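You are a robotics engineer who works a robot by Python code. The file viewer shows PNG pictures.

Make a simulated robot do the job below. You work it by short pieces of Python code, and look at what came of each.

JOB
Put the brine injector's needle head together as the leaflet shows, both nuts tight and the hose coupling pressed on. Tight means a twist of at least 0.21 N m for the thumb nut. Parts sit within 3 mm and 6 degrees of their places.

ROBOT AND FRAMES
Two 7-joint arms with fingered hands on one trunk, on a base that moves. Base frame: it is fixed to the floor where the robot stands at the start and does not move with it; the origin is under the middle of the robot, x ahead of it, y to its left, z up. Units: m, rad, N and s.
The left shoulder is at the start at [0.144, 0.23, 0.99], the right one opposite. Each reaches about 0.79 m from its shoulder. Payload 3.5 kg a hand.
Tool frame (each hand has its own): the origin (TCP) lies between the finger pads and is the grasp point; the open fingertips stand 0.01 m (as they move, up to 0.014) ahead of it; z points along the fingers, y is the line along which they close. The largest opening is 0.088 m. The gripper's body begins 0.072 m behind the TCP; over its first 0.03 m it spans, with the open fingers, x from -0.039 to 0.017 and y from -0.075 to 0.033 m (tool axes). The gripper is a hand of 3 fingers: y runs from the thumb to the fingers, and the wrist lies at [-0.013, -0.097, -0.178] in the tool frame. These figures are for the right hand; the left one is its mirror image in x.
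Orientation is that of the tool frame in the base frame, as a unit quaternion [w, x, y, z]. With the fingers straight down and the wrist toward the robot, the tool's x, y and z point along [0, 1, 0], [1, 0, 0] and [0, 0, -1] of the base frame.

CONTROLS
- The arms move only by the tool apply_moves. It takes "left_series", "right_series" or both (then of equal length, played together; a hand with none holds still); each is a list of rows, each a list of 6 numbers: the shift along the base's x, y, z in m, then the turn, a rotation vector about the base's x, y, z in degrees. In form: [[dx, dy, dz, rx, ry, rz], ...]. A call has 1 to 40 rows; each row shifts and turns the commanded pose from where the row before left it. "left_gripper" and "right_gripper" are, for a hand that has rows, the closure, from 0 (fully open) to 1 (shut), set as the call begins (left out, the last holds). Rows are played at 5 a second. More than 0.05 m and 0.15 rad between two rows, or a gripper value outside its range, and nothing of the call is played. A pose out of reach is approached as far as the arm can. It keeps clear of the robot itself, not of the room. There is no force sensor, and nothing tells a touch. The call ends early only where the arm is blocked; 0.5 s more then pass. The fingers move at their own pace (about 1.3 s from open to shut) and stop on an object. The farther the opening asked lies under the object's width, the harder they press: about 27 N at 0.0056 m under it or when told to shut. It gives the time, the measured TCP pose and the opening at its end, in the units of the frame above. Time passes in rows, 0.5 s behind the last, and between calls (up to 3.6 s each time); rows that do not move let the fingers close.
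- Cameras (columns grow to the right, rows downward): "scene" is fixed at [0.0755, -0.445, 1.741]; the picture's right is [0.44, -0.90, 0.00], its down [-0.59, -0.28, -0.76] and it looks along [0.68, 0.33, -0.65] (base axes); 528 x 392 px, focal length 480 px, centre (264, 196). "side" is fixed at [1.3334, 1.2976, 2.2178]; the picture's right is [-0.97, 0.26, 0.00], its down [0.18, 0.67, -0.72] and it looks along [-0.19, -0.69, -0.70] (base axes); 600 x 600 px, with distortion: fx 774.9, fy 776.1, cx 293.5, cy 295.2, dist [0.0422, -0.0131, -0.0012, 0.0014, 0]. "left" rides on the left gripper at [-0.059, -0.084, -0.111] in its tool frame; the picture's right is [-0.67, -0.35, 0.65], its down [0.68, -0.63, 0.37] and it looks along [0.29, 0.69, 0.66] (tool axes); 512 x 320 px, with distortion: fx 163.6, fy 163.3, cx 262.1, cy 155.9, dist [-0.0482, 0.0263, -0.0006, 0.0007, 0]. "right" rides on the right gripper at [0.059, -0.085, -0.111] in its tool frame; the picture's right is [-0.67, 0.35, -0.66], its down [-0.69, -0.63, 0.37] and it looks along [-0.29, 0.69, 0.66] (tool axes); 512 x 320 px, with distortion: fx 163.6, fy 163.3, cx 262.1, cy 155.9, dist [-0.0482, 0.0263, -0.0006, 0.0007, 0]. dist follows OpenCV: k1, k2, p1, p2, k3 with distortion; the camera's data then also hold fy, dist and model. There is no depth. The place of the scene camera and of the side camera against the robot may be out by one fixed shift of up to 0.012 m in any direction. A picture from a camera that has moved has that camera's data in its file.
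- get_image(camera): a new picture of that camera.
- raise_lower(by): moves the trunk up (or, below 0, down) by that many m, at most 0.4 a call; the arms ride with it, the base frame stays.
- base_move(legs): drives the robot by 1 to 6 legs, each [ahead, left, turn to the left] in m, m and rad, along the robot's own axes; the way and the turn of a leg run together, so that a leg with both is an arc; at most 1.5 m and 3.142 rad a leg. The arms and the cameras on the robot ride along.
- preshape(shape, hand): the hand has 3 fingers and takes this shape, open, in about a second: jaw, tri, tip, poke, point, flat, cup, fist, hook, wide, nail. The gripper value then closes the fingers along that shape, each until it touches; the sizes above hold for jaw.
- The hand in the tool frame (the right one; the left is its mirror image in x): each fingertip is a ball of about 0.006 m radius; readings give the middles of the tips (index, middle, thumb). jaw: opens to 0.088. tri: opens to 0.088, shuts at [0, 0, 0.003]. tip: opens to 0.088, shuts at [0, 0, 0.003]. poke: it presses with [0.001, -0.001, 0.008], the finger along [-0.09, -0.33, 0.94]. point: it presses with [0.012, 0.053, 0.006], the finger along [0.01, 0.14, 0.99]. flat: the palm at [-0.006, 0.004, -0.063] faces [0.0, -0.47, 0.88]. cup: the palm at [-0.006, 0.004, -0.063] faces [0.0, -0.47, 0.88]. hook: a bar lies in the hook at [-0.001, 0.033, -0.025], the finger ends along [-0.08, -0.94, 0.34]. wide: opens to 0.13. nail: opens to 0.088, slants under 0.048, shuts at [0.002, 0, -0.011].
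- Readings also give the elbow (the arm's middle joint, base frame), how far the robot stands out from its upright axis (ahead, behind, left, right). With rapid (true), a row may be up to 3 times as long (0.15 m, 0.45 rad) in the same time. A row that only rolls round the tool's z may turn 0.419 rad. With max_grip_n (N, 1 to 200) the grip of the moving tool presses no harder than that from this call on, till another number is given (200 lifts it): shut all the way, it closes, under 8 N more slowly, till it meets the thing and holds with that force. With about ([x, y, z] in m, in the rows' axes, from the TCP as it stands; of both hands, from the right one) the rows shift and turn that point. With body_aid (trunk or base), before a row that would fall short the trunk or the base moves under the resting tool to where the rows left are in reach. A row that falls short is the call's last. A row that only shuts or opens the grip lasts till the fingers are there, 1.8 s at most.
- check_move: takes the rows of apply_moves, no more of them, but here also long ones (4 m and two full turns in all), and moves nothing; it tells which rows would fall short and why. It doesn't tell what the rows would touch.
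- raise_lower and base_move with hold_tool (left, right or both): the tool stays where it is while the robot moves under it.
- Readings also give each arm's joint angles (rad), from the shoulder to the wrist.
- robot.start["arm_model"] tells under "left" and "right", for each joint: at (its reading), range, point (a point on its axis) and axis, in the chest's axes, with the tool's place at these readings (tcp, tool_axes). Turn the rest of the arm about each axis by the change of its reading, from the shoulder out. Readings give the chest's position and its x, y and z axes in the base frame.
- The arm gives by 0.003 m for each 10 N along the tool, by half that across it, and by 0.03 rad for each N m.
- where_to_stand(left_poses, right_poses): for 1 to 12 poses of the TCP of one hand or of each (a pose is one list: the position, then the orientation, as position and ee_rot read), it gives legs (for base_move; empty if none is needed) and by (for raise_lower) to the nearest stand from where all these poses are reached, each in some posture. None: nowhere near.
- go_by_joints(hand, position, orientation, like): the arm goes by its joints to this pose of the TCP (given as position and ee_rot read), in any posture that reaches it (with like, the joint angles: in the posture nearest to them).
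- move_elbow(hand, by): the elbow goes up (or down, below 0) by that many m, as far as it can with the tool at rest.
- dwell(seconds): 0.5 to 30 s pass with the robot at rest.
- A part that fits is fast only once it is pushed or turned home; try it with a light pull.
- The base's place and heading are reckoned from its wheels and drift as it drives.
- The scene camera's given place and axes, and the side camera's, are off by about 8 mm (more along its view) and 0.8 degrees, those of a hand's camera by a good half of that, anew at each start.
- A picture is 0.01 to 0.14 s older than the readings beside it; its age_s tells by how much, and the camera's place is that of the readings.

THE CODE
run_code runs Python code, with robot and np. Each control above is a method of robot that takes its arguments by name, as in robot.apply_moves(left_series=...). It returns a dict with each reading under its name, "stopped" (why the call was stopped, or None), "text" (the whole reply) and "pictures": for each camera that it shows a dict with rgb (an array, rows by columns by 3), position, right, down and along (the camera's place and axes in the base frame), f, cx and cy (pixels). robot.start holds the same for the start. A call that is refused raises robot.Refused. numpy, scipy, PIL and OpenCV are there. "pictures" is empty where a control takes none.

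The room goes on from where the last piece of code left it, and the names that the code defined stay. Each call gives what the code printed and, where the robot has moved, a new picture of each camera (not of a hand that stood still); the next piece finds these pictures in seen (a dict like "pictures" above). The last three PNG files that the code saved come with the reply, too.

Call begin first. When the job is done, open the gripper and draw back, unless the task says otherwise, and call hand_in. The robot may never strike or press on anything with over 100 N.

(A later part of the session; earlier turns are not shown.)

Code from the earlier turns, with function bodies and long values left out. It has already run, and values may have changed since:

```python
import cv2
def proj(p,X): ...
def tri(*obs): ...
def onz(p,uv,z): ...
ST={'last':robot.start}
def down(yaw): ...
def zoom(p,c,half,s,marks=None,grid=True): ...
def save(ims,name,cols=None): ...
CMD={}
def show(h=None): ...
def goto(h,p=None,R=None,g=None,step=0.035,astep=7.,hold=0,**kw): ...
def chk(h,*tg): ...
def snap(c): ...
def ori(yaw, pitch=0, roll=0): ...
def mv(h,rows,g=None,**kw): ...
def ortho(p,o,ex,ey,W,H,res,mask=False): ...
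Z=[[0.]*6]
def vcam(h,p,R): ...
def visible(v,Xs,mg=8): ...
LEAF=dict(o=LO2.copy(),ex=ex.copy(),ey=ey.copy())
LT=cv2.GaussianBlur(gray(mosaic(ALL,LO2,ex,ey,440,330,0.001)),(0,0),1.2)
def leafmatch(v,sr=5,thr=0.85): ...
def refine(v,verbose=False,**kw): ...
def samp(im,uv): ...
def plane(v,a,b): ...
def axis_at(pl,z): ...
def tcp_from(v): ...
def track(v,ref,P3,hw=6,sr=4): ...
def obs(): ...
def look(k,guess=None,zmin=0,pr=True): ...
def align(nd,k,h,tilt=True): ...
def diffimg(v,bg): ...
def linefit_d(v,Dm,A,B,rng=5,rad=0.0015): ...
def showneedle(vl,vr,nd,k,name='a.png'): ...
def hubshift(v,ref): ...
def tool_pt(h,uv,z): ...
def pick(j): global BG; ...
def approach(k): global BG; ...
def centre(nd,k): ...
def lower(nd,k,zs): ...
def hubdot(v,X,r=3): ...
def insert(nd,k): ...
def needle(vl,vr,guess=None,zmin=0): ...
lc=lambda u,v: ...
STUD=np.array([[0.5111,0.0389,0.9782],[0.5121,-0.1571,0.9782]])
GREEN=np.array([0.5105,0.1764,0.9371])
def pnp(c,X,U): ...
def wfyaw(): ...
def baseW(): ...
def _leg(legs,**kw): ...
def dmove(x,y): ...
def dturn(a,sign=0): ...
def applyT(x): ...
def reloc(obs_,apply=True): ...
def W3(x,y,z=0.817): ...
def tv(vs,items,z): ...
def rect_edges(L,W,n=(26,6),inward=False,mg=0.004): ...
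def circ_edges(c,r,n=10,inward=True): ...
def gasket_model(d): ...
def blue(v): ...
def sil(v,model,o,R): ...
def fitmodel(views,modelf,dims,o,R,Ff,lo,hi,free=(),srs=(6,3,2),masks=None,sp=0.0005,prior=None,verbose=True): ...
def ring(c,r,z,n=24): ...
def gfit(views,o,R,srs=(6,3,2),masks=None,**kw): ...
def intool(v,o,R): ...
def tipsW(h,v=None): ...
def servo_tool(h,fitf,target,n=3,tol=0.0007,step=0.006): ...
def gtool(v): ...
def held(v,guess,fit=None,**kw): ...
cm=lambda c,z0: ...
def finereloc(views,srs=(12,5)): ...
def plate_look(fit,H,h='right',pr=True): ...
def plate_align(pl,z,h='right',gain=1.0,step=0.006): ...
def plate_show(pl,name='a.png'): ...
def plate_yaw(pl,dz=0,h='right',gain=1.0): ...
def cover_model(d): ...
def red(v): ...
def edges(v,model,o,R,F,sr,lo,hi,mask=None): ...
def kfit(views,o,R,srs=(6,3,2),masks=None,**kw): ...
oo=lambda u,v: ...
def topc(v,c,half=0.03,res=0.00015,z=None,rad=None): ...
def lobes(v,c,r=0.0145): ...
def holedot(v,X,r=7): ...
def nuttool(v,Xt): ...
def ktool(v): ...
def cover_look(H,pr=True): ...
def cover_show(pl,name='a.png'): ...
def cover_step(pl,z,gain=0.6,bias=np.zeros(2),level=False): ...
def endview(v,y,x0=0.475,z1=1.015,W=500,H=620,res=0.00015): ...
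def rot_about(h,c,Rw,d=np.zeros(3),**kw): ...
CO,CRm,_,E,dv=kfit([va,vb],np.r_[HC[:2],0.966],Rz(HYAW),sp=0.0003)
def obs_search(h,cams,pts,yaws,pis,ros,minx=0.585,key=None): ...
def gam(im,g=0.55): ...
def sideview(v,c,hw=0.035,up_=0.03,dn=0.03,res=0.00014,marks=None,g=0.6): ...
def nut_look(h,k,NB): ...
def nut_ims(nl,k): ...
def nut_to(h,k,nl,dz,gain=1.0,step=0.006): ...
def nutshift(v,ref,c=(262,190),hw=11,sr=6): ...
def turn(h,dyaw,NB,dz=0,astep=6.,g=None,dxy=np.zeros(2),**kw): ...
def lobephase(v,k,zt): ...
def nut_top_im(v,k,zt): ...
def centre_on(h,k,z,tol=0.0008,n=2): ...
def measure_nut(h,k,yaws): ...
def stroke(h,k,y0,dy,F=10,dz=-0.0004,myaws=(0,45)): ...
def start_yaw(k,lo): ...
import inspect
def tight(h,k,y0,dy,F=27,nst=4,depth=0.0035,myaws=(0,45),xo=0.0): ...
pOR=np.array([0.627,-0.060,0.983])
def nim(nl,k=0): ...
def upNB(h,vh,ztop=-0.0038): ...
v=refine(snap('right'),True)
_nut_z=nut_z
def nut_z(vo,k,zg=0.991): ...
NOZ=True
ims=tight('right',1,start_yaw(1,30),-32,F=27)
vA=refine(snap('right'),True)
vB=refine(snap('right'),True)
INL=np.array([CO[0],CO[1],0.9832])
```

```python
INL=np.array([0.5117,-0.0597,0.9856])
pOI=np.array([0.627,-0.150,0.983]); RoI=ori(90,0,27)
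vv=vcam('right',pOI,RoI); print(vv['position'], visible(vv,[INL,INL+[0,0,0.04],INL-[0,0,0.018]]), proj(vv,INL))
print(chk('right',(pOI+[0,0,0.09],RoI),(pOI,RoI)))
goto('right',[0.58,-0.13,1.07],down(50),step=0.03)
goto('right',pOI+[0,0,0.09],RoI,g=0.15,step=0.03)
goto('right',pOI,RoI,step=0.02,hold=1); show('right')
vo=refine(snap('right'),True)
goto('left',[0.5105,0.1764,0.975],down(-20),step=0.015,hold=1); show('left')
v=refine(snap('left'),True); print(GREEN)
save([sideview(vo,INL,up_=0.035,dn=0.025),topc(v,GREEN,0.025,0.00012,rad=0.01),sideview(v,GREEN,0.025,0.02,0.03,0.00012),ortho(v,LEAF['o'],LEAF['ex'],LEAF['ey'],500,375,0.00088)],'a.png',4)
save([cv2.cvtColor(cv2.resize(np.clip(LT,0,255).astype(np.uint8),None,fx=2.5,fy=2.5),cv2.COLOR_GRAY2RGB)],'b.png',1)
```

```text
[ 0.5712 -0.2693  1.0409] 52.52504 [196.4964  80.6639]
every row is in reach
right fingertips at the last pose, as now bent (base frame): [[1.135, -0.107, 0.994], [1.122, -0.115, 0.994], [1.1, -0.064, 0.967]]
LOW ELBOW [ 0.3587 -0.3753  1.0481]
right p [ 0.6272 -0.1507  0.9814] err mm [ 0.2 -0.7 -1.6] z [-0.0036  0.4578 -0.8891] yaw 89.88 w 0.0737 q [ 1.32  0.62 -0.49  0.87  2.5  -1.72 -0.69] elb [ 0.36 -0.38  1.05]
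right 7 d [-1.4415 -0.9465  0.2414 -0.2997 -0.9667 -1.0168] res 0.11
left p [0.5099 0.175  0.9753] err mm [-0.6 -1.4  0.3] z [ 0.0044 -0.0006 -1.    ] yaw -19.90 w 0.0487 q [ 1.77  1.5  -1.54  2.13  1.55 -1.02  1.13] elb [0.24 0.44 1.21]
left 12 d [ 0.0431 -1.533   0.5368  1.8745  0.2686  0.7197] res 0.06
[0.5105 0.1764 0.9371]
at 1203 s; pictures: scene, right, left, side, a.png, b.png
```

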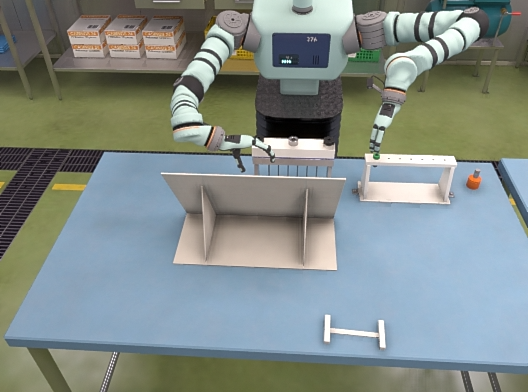

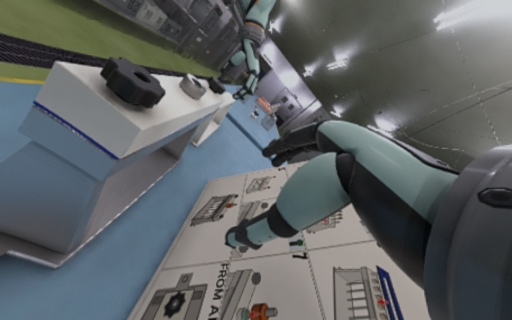

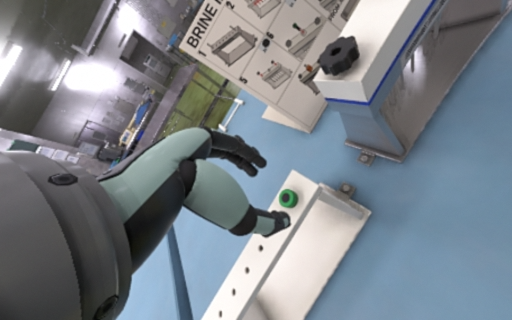

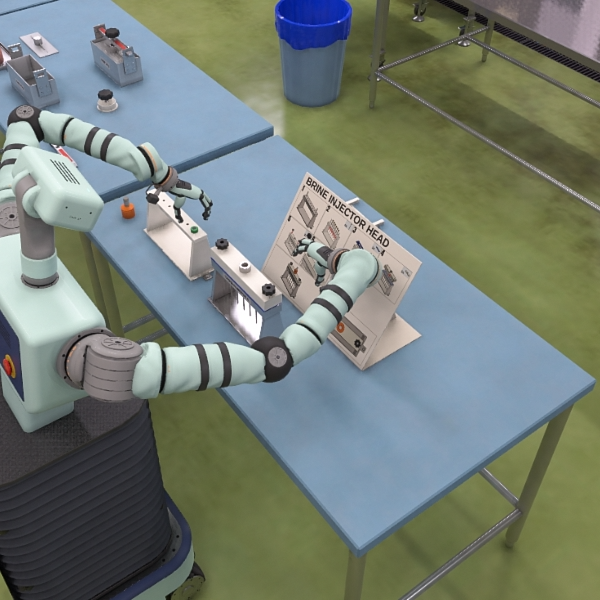

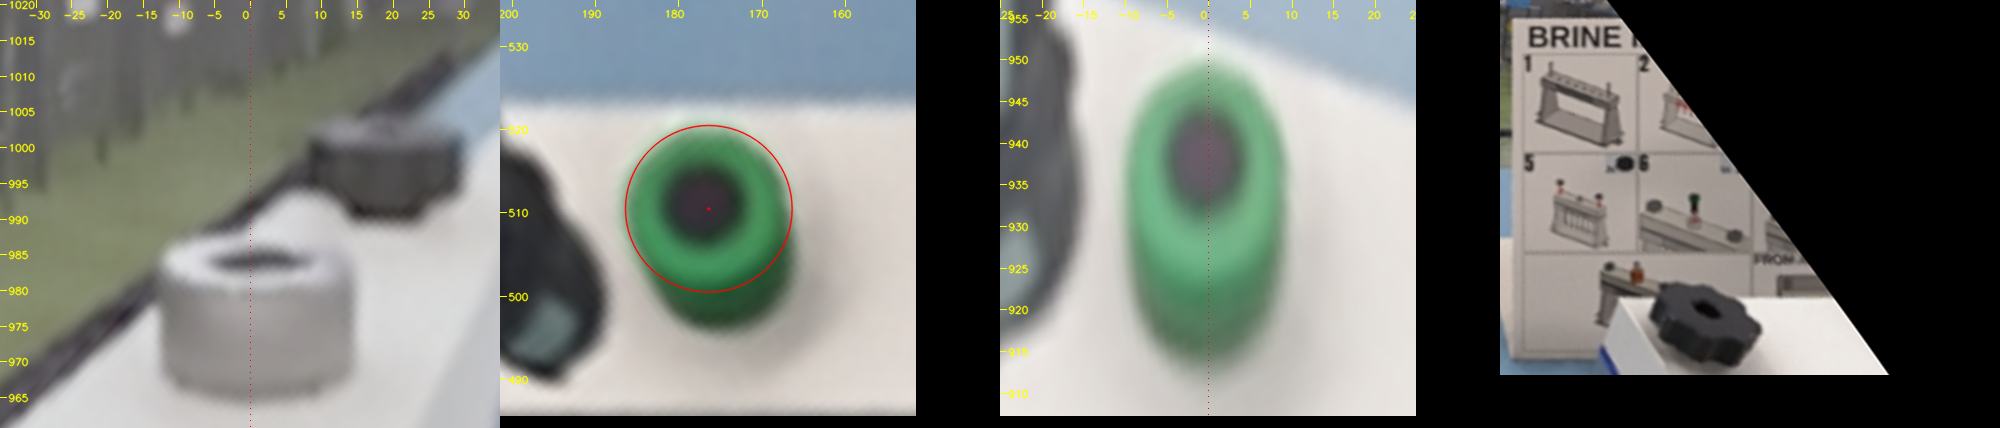

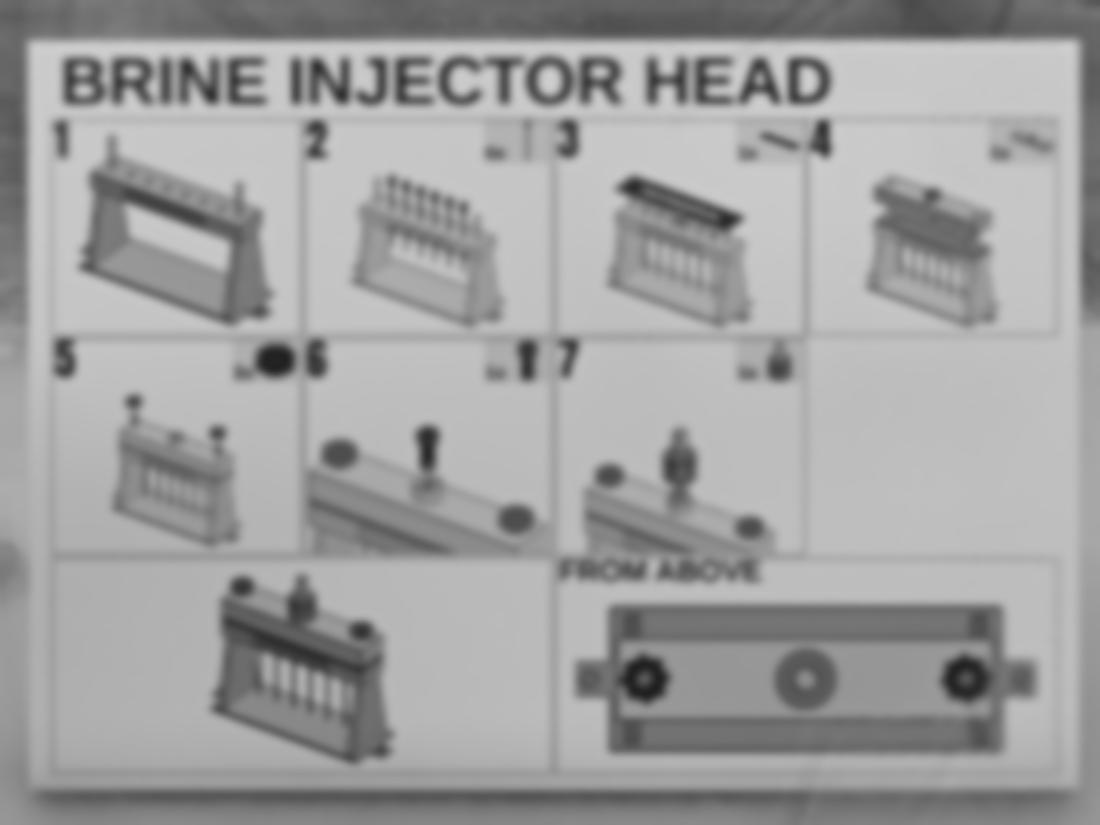

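```python
def greenc(v,X,r=16):
    # centre of the dark opening in the green head
    u=proj(v,X); a,b=int(round(u[0])),int(round(u[1])); im=cv2.GaussianBlur(v['rgb'].astype(np.float32),(0,0),0.6)[b-r:b+r+1,a-r:a+r+1]
    gr=(im[...,1]-np.maximum(im[...,0],im[...,2]))/(im.sum(2)/3+5); m=(gr>0.15).astype(np.uint8)
    cs,_=cv2.findContours(m,cv2.RETR_EXTERNAL,cv2.CHAIN_APPROX_NONE); c=max(cs,key=cv2.contourArea); hull=np.zeros_like(m); cv2.fillPoly(hull,[cv2.convexHull(c)],1); hull=cv2.erode(hull,np.ones((3,3),np.uint8))
    w=np.clip((0.3-gr)/0.25,0,1)*hull; n,lab=cv2.connectedComponents((w>0.3).astype(np.uint8)); k=max(range(1,n),key=lambda i:(lab==i).sum()); w=w*cv2.dilate((lab==k).astype(np.uint8),np.ones((3,3),np.uint8))
    yy,xx=np.mgrid[-r:r+1,-r:r+1]; return np.array([a+(w*xx).sum()/w.sum(),b+(w*yy).sum()/w.sum()])
u1=greenc(v,GREEN); v1=v; print(onz(v1,u1,0.9371))
goto('left',[0.5112,0.1775,0.952],down(-20),g=0.58,step=0.008,hold=2); v2=refine(snap('left'),True); u2=greenc(v2,GREEN); print(onz(v2,u2,0.9371),tcp_from(v2)[0])
goto('left',CMD['left'][0]+np.r_[(onz(v2,u2,0.9371)-tcp_from(v2)[0])[:2]*0.7,0.9405-tcp_from(v2)[0][2]],step=0.004,hold=2); v3=refine(snap('left'),True); u3=greenc(v3,GREEN); print(onz(v3,u3,0.9371),tcp_from(v3)[0]); show('left')
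print(tri((v1,u1),(v2,u2),(v3,u3)))
save([gam(zoom(v3,(265,190),36,7,u3),0.6),topc(v3,GREEN,0.025,0.00012,rad=0.0095)],'a.png',2)
```

```text
[0.511  0.1772 0.9371]
left 9 d [-0.8564 -0.2971  0.1446  1.2171 -0.125   0.3982] res 0.06
[0.5118 0.1771 0.9371] [0.5103 0.1761 0.9505]
left 8 d [-0.1207 -0.0998 -0.8191 -0.3208 -1.028  -0.1916] res 0.07
[0.5113 0.1772 0.9371] [0.511  0.1774 0.9404]
left p [0.5124 0.1781 0.9412] err mm [ 0.1 -0.1 -0.8] z [ 0.0044 -0.0006 -1.    ] yaw -19.90 w 0.0372 q [ 1.68  1.47 -1.56  2.13  1.43 -0.96  1.16] elb [0.24 0.44 1.2 ]
(array([0.5097, 0.1766, 0.9393]), [0.0002, 0.0004, 0.0002])
at 1205 s; pictures: scene, left, side, a.png
```

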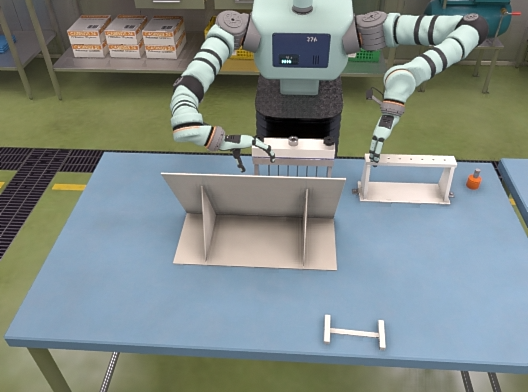

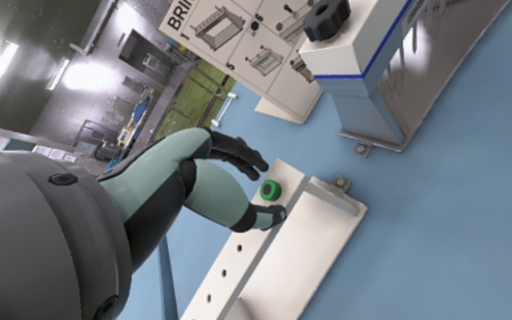

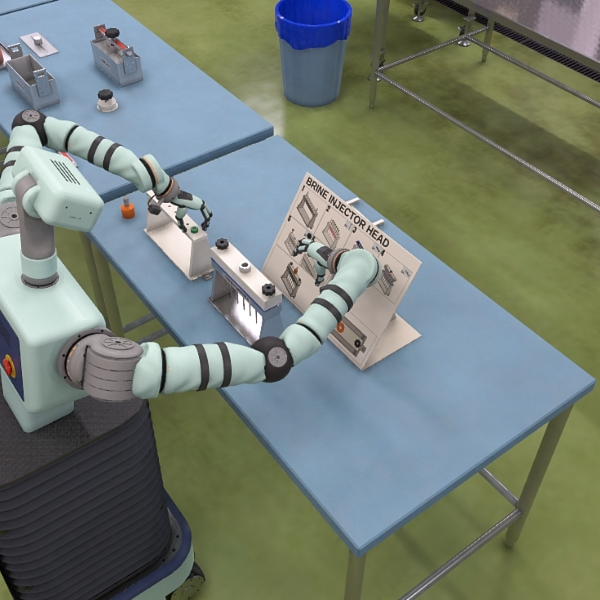

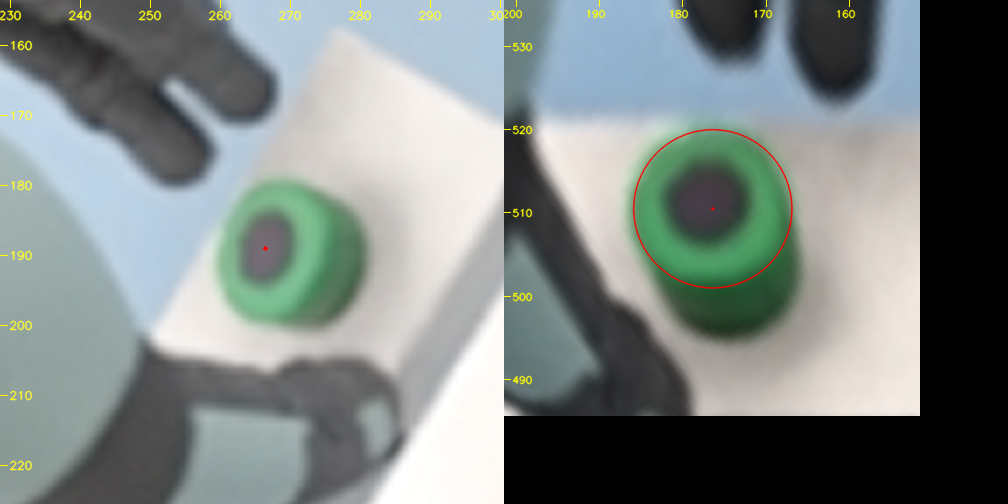

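```python
goto('left',CMD['left'][0]+[-0.0005,-0.0005,-0.003],step=0.0015,hold=1); v4=refine(snap('left')); print(tcp_from(v4)[0])
mv('left',Z,1.0,max_grip_n=6); mv('left',Z); mv('left',Z); show('left'); va=refine(snap('left')); print(ST['last']['left_fingertips'], tcp_from(va)[0]); ua=greenc(va,GREEN); zS=tcp_from(va)[0][2]
goto('left',CMD['left'][0]+[0,0,0.008],step=0.002,hold=1); vb=refine(snap('left')); ub=greenc(vb,GREEN+[0,0,0.008]); print(ua,ub,ST['last']['left_width'])
save([gam(zoom(va,(265,190),36,7,ua),0.6),gam(zoom(vb,(265,190),36,7,ub),0.6)],'a.png',2)
```

```text
[0.5108 0.177  0.9383]
left p [0.5114 0.177  0.9376] err mm [-0.4 -0.6 -1.4] z [ 0.0044 -0.0006 -1.    ] yaw -19.90 w 0.0117 q [ 1.68  1.47 -1.56  2.13  1.42 -0.96  1.17] elb [0.25 0.44 1.19]
[[-0.0076, 0.011, 0.0039], [0.0071, 0.0105, 0.0031], [-0.0004, -0.0148, 0.0018]] [0.5109 0.1768 0.9384]
[265.3677 190.6702] [265.7094 190.6351] 0.0114
at 1210 s; pictures: scene, left, side, a.png
```

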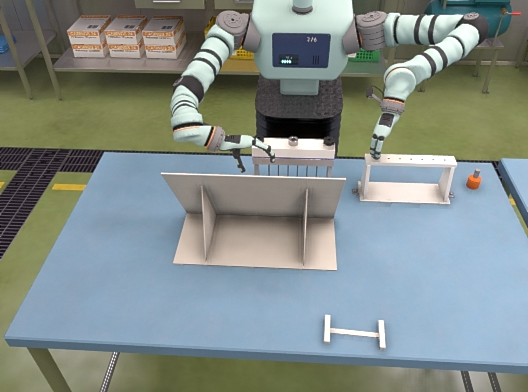

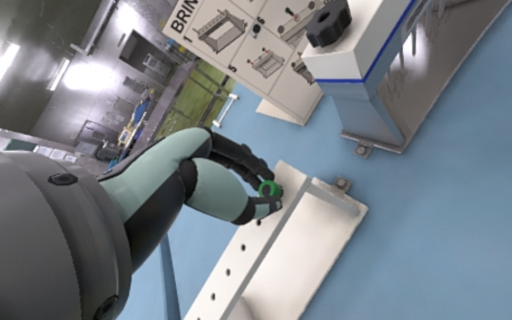

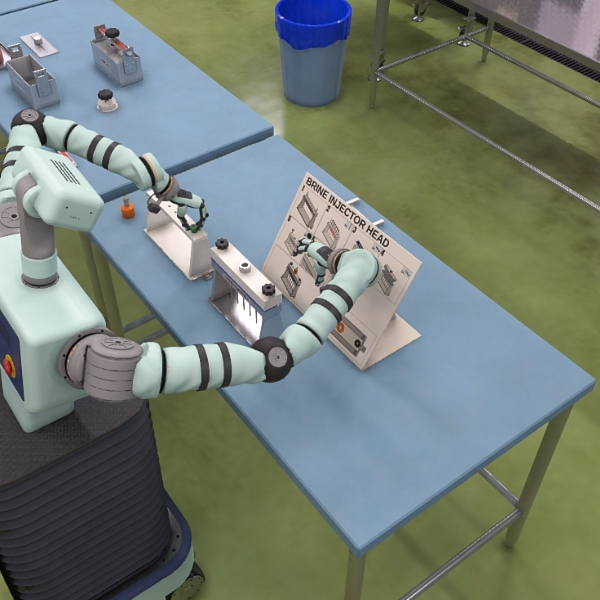

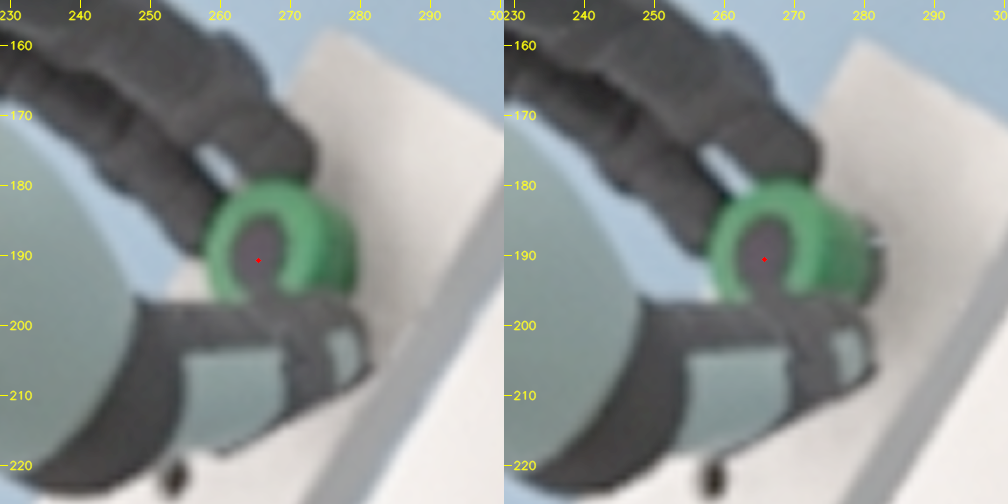

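```python
goto('left',CMD['left'][0]+[0,0,0.014],step=0.003,hold=1); vb=refine(snap('left')); print(nutshift(vb,va,(267,188)),ST['last']['left_width'])
goto('left',CMD['left'][0]+[0,0,0.035],step=0.004,hold=1); vc=refine(snap('left')); print(nutshift(vc,va,(267,188)),ST['last']['left_width'])
vs=snap('scene'); P=tcp_from(vc)[0]
save([gam(zoom(vb,(272,190),36,7),0.6),gam(zoom(vc,(272,190),36,7),0.6),zoom(vs,proj(vs,P),24,10)],'a.png',3)
```

```text
[-0.06  0.24  0.93] 0.0113
[-0.    0.44  0.91] 0.0111
at 1213 s; pictures: scene, left, side, a.png
```

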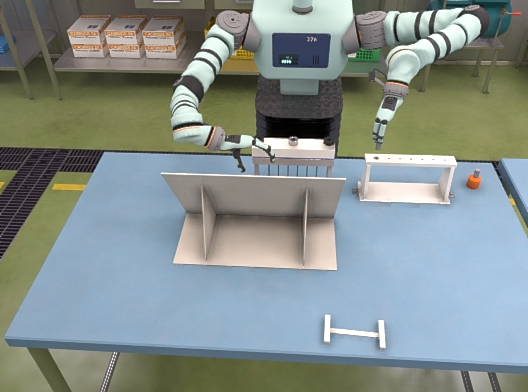

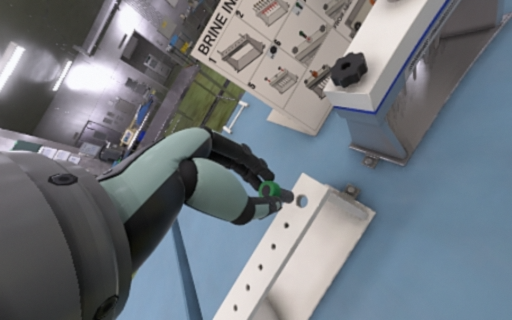

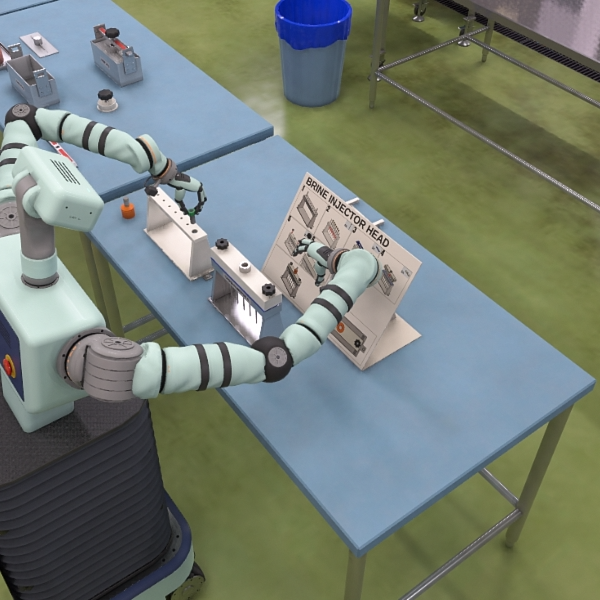

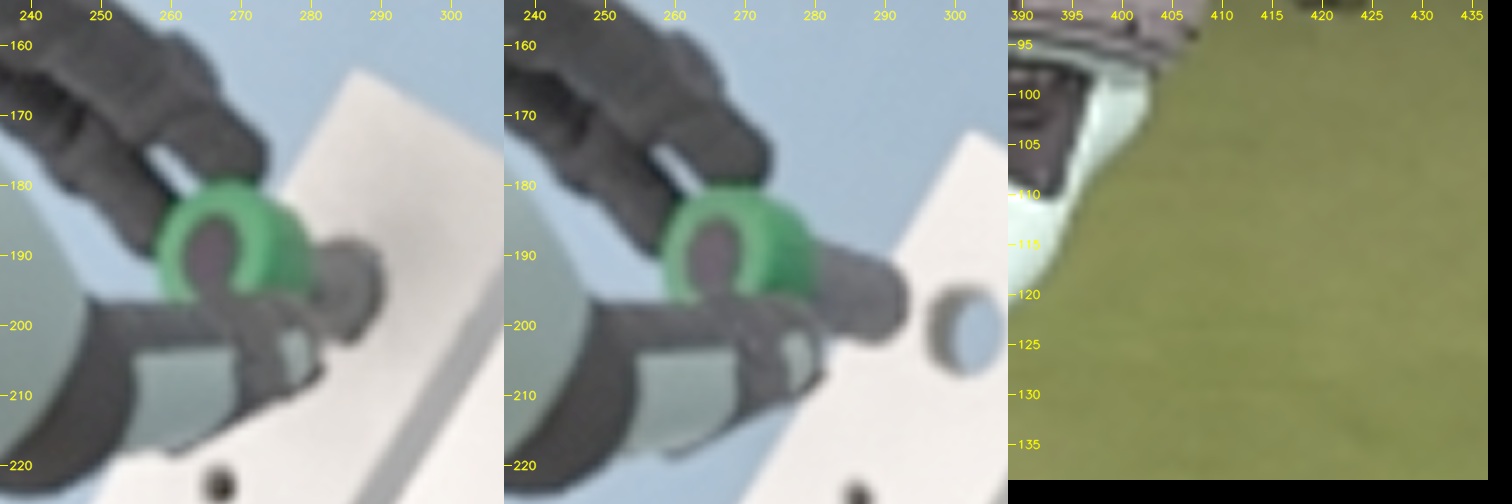

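```python
goto('left',[0.511,0.17,1.06],step=0.012)
goto('left',[INL[0],INL[1],1.06],step=0.02)
goto('left',[INL[0],INL[1],1.04],step=0.008,hold=2); show('left')
vh=refine(snap('left'),True); vo=refine(snap('right'),True); P,R=tcp_from(vh); print(P-INL,nutshift(vh,va,(267,188)))
save([sideview(vo,INL,up_=0.07,dn=0.02,marks=[P,P+[0,0,-0.04]]),gam(zoom(vh,(278,192),36,8,proj(vh,[INL,P,P+[0,0,-0.04]])),0.6)],'a.png',2)
```

```text
left p [ 0.5111 -0.0598  1.0398] err mm [-0.6 -0.1 -0.2] z [ 0.0038  0.0013 -1.    ] yaw -19.90 w 0.0122 q [ 2.11  0.82 -1.52  1.85  1.73 -1.35  1.64] elb [0.35 0.26 1.26]
left 15 d [ 0.2606 -0.3275  0.7228  0.7614  1.0824 -0.0929] res 0.06
right 6 d [-1.8435 -0.301  -0.3899 -0.1203 -1.4019 -0.8688] res 0.12
[-0.001  -0.0002  0.0548] [-0.09  0.29  0.93]
at 1219 s; pictures: scene, left, side, a.png
```

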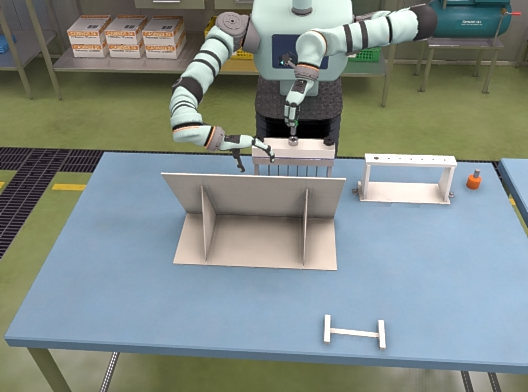

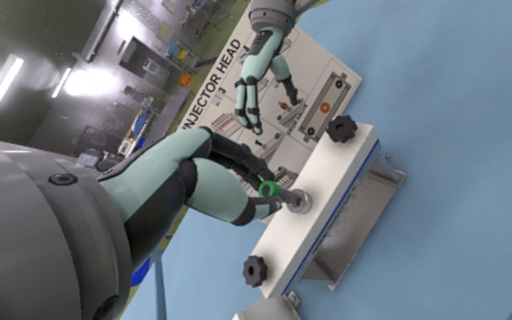

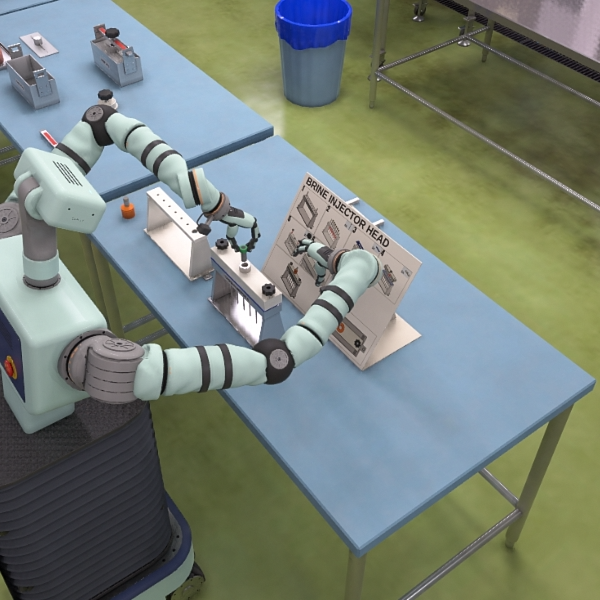

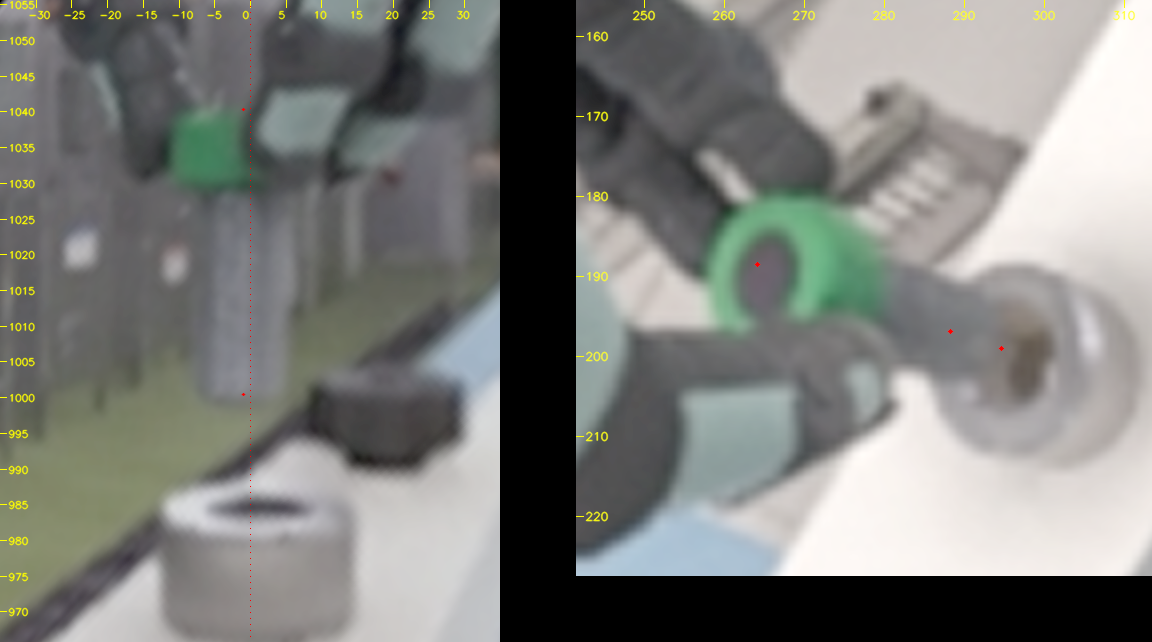

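```python
def two(up_=0.05,dn=0.02,c=None,hw=0.025):
    c=INL if c is None else c
    vh=refine(snap('left')); vo=refine(snap('right')); P,R=tcp_from(vh); print('tcp-inlet',np.round((P-c)*1000,1),'w',ST['last']['left_width'])
    for v in (vo,vh):
        d=c-v['position']; d[2]=0; d/=np.linalg.norm(d); print(v['cam'],'right of picture',np.round([d[1],-d[0]],2))
    return vh,vo,[sideview(vo,c,hw,up_,dn,0.0001),sideview(vh,c,hw,up_,dn+0.01,0.0001)]
goto('left',CMD['left'][0]+[0.0022,0.0006,-0.011],step=0.004,hold=2)
vh,vo,ims=two(0.055,0.02); save(ims,'a.png',2)
```

```text
tcp-inlet [ 2.5  0.2 43.1] w 0.0121
right right of picture [0.96 0.27]
left right of picture [ 0.29 -0.96]
at 1221 s; pictures: scene, left, side, a.png
```

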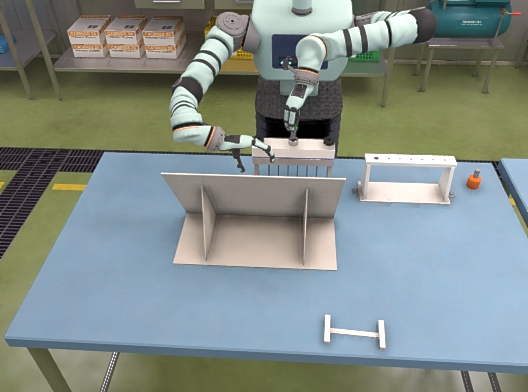

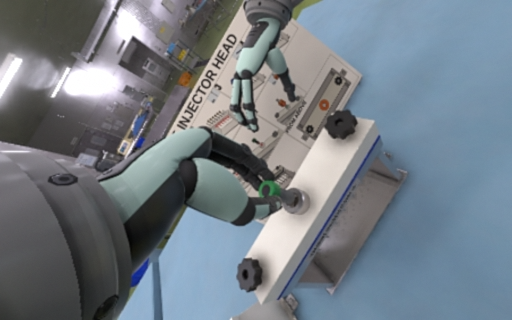

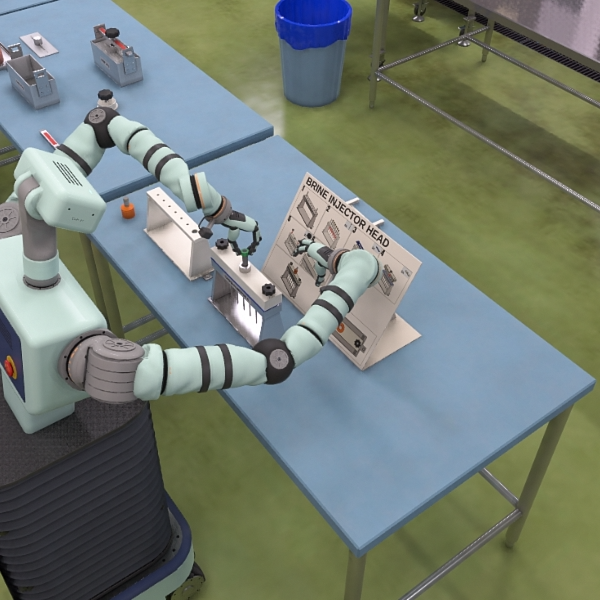

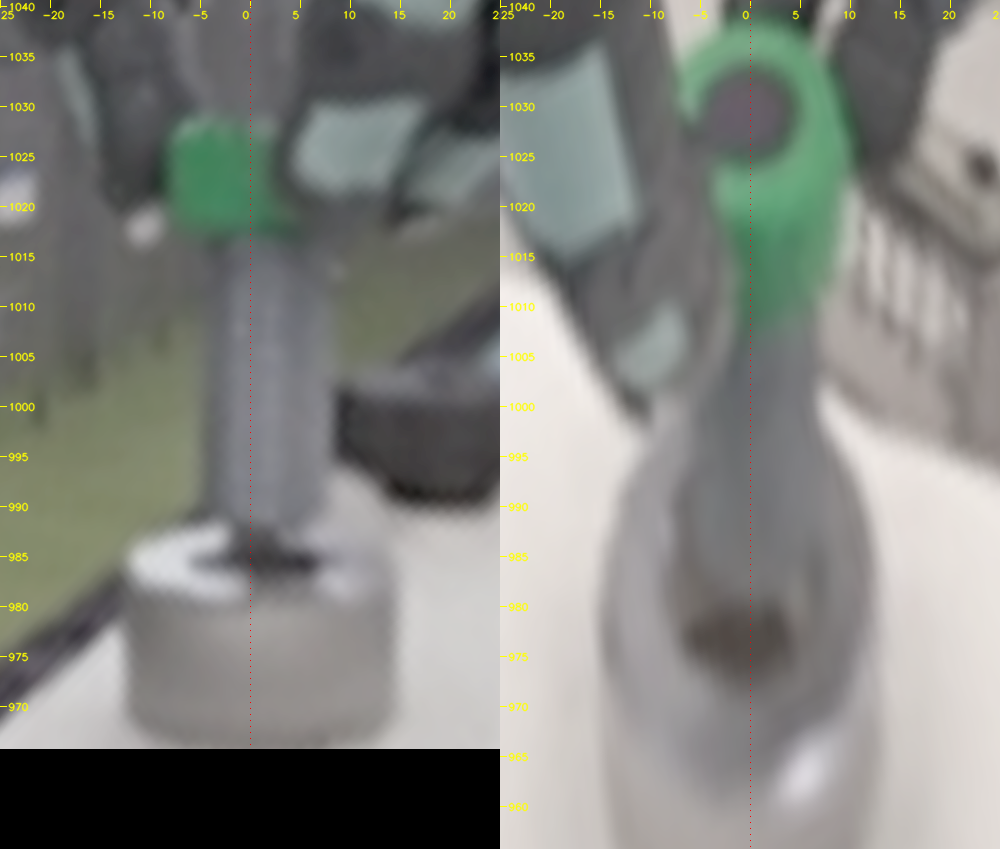

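```python
goto('left',CMD['left'][0]+[-0.0008,0.001,-0.0015],hold=2); vh0,vo,ims=two(0.055,0.02)
goto('left',CMD['left'][0]+[0,0,-0.006],step=0.0012,hold=1); vh,vo,im2=two(0.055,0.02); print(nutshift(vh,vh0,(267,188)))
save(ims+im2,'a.png',4)
```

```text
tcp-inlet [ 1.8  1.1 41.2] w 0.0121
right right of picture [0.96 0.27]
left right of picture [ 0.28 -0.96]
tcp-inlet [ 0.8  1.  35.4] w 0.0116
right right of picture [0.96 0.27]
left right of picture [ 0.28 -0.96]
[-0.52  0.4   0.88]
at 1223 s; pictures: scene, left, side, a.png
```

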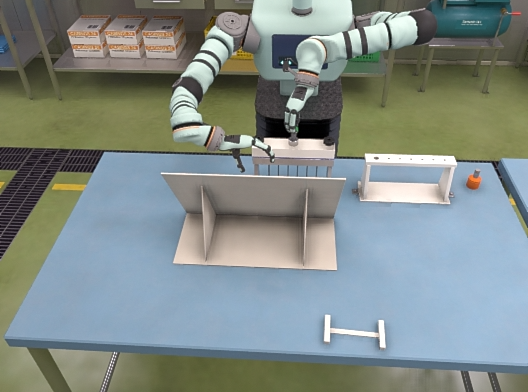

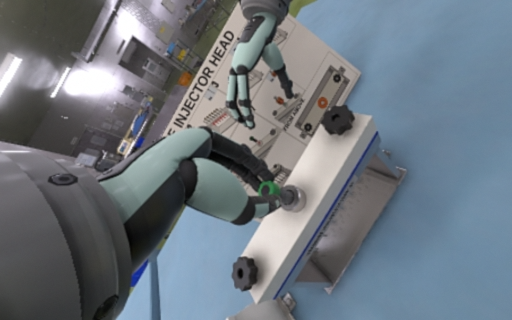

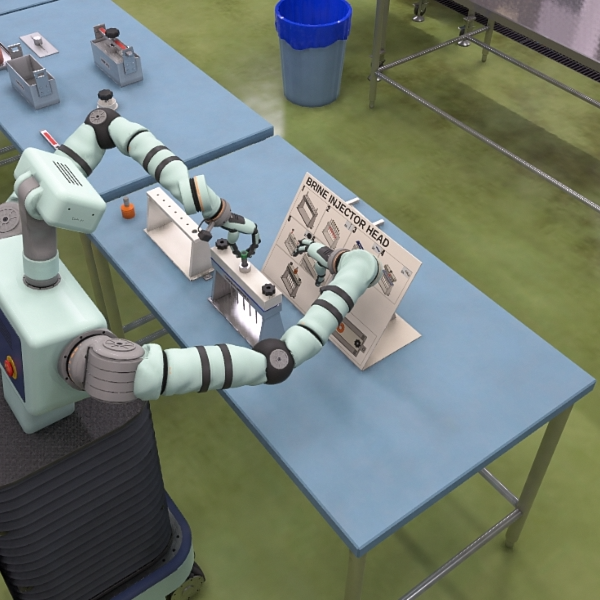

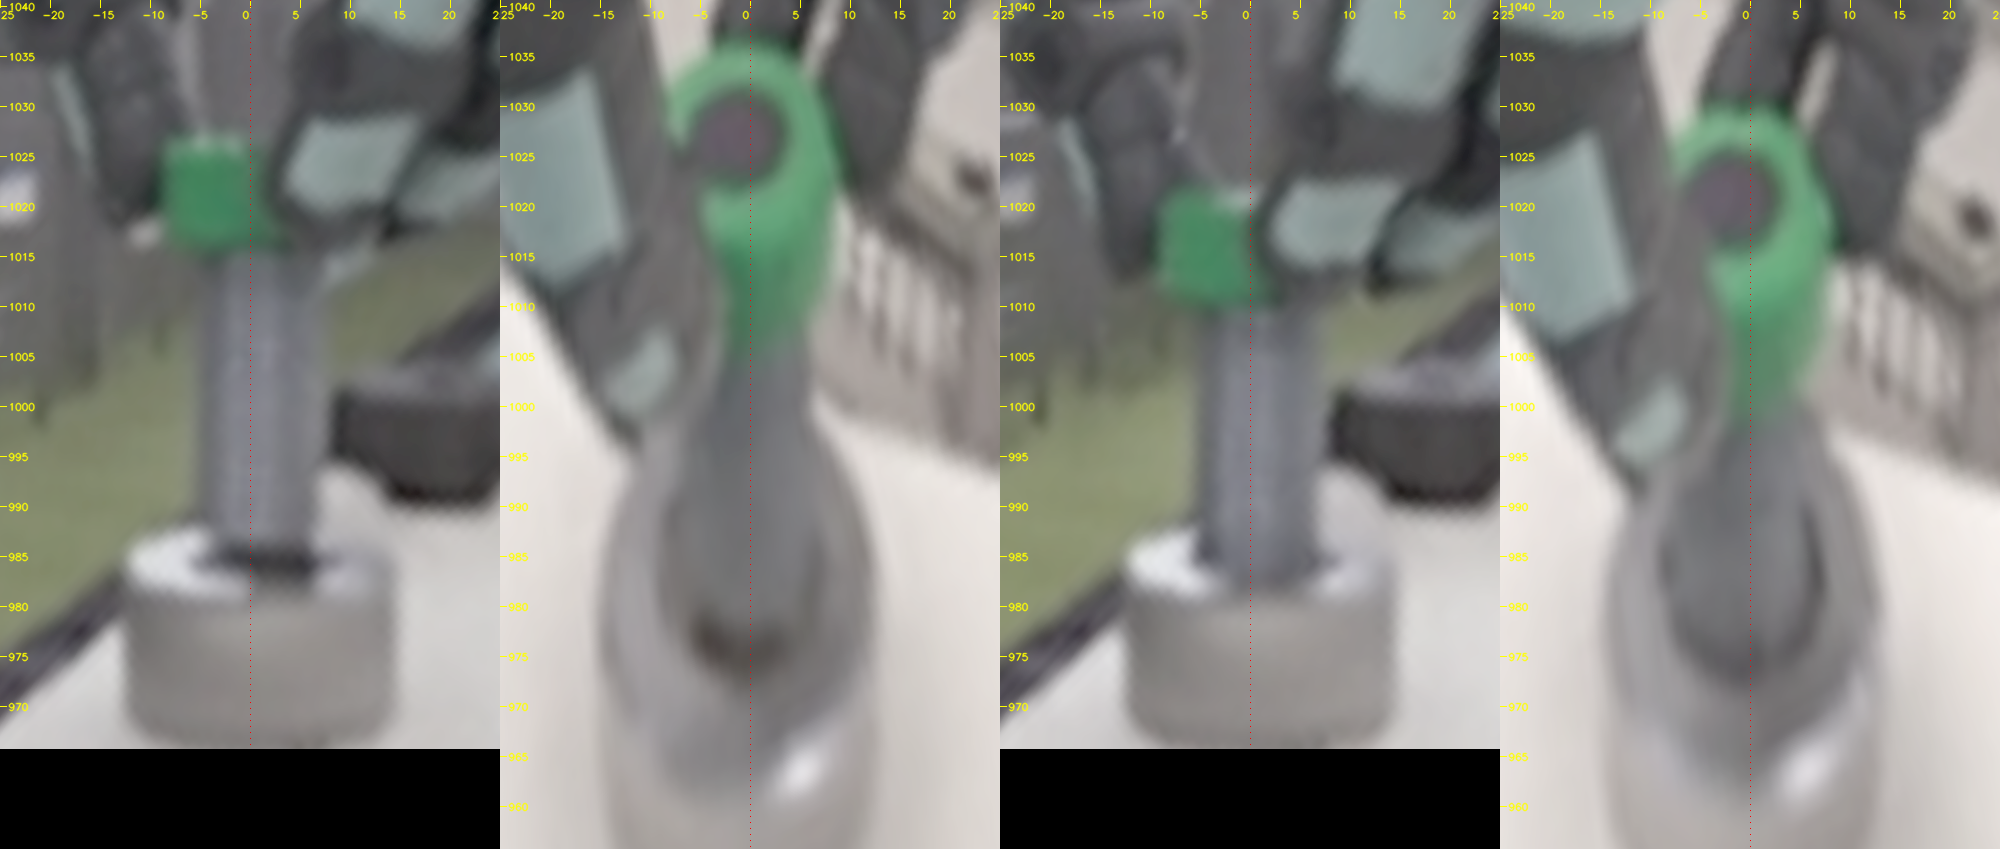

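```python
goto('left',CMD['left'][0]+[0.0003,0,-0.013],step=0.002,hold=1); vh,vo,ims=two(0.04,0.02); s=nutshift(vh,vh0,(267,188)); print(s)
if s is not None and np.hypot(s[0],s[1])<1.5:
    goto('left',CMD['left'][0]+[0,0,-0.0115],step=0.0015,hold=1); vh,vo,im2=two(0.04,0.02); print(nutshift(vh,vh0,(267,188))); ims+=im2
save(ims,'a.png',4)
```

```text
tcp-inlet [ 1.2  0.7 21.7] w 0.0103
right right of picture [0.96 0.27]
left right of picture [ 0.29 -0.96]
[-0.51  0.9   0.82]
tcp-inlet [ 0.3  0.7 11.1] w 0.0104
right right of picture [0.96 0.27]
left right of picture [ 0.29 -0.96]
[-0.65  0.88  0.79]
at 1227 s; pictures: scene, left, side, a.png
```

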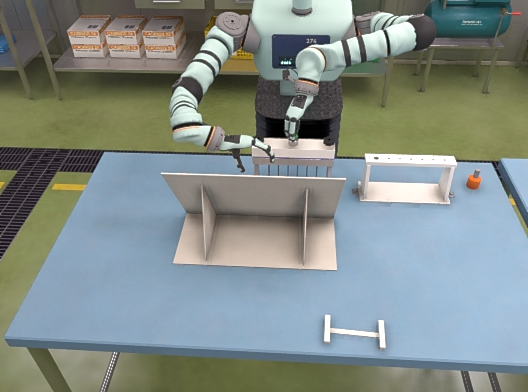

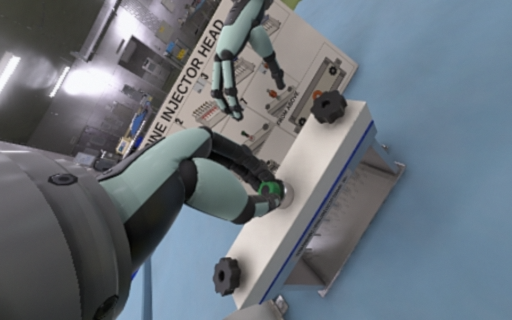

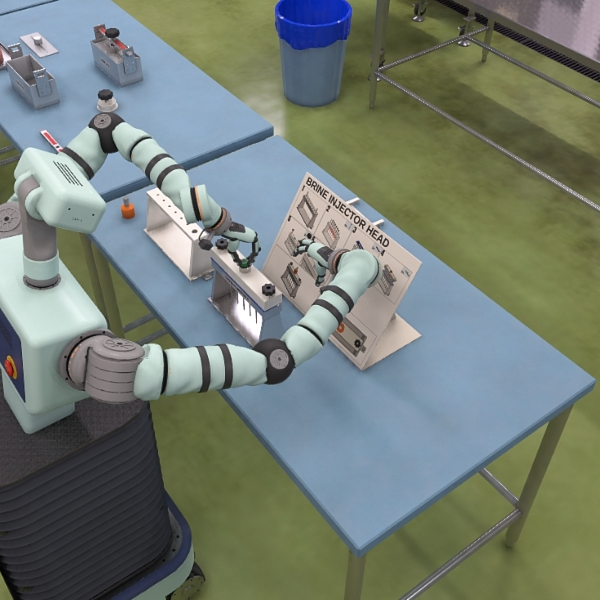

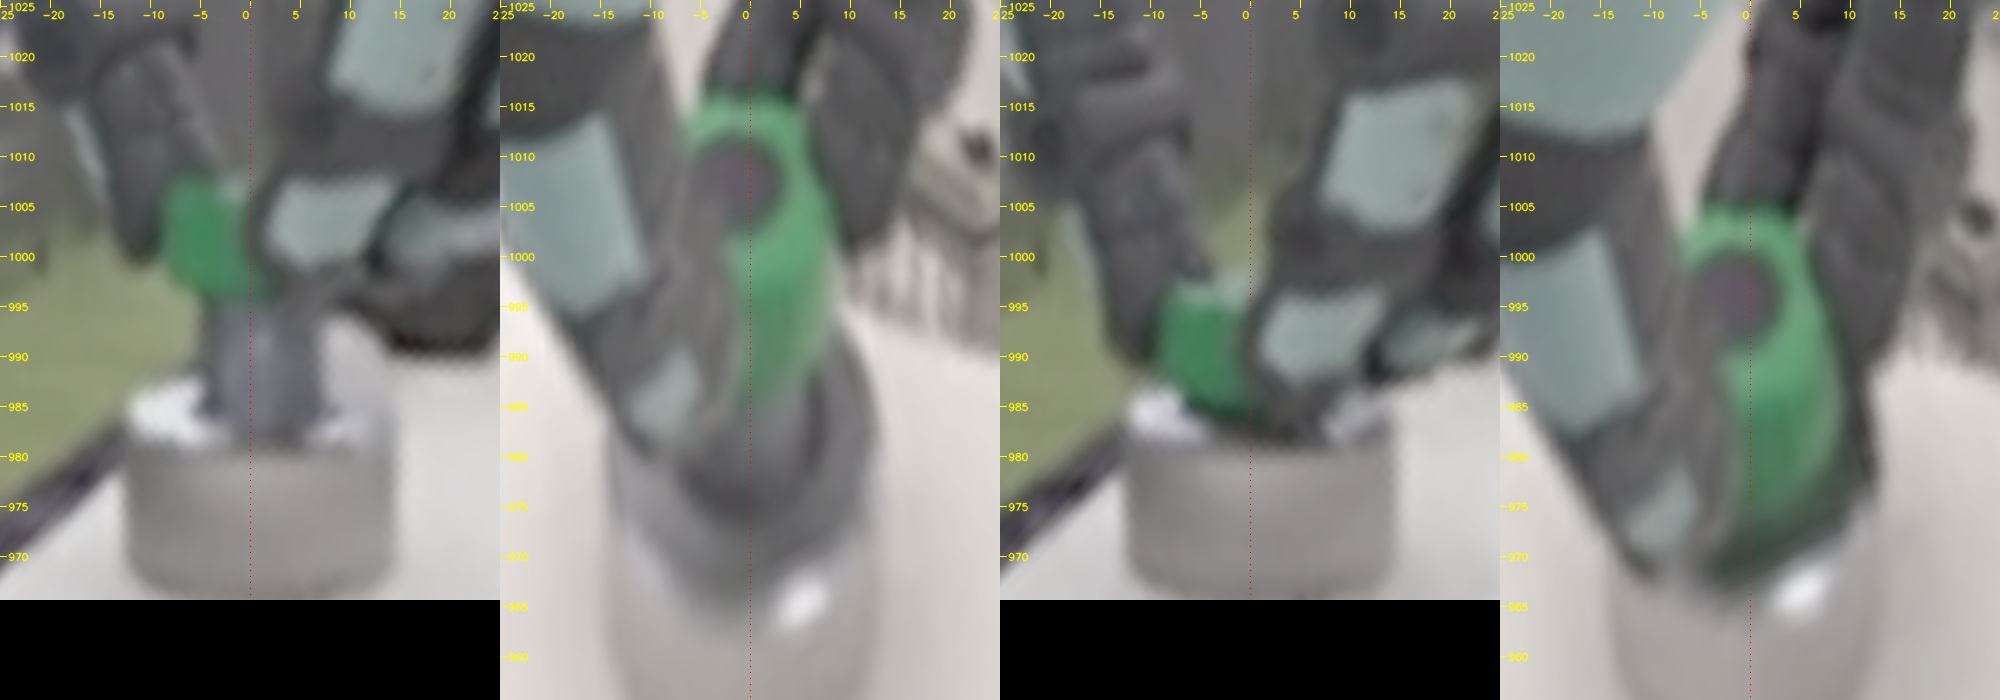

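```python
goto('left',CMD['left'][0]+[0.0003,0,-0.0012],step=0.0012,hold=1)
mv('left',Z,0.58); mv('left',Z)
goto('left',CMD['left'][0]+[0,0,0.035],step=0.007,hold=1); vh,vo,ims=two(0.03,0.02)
save(ims+[topc(vh,np.r_[INL[:2],0.996],0.025,0.0001,rad=0.0095)],'a.png',4)
```

```text
tcp-inlet [ 0.6  0.7 43.9] w 0.0367
right right of picture [0.96 0.27]
left right of picture [ 0.28 -0.96]
at 1231 s; pictures: scene, left, side, a.png
```

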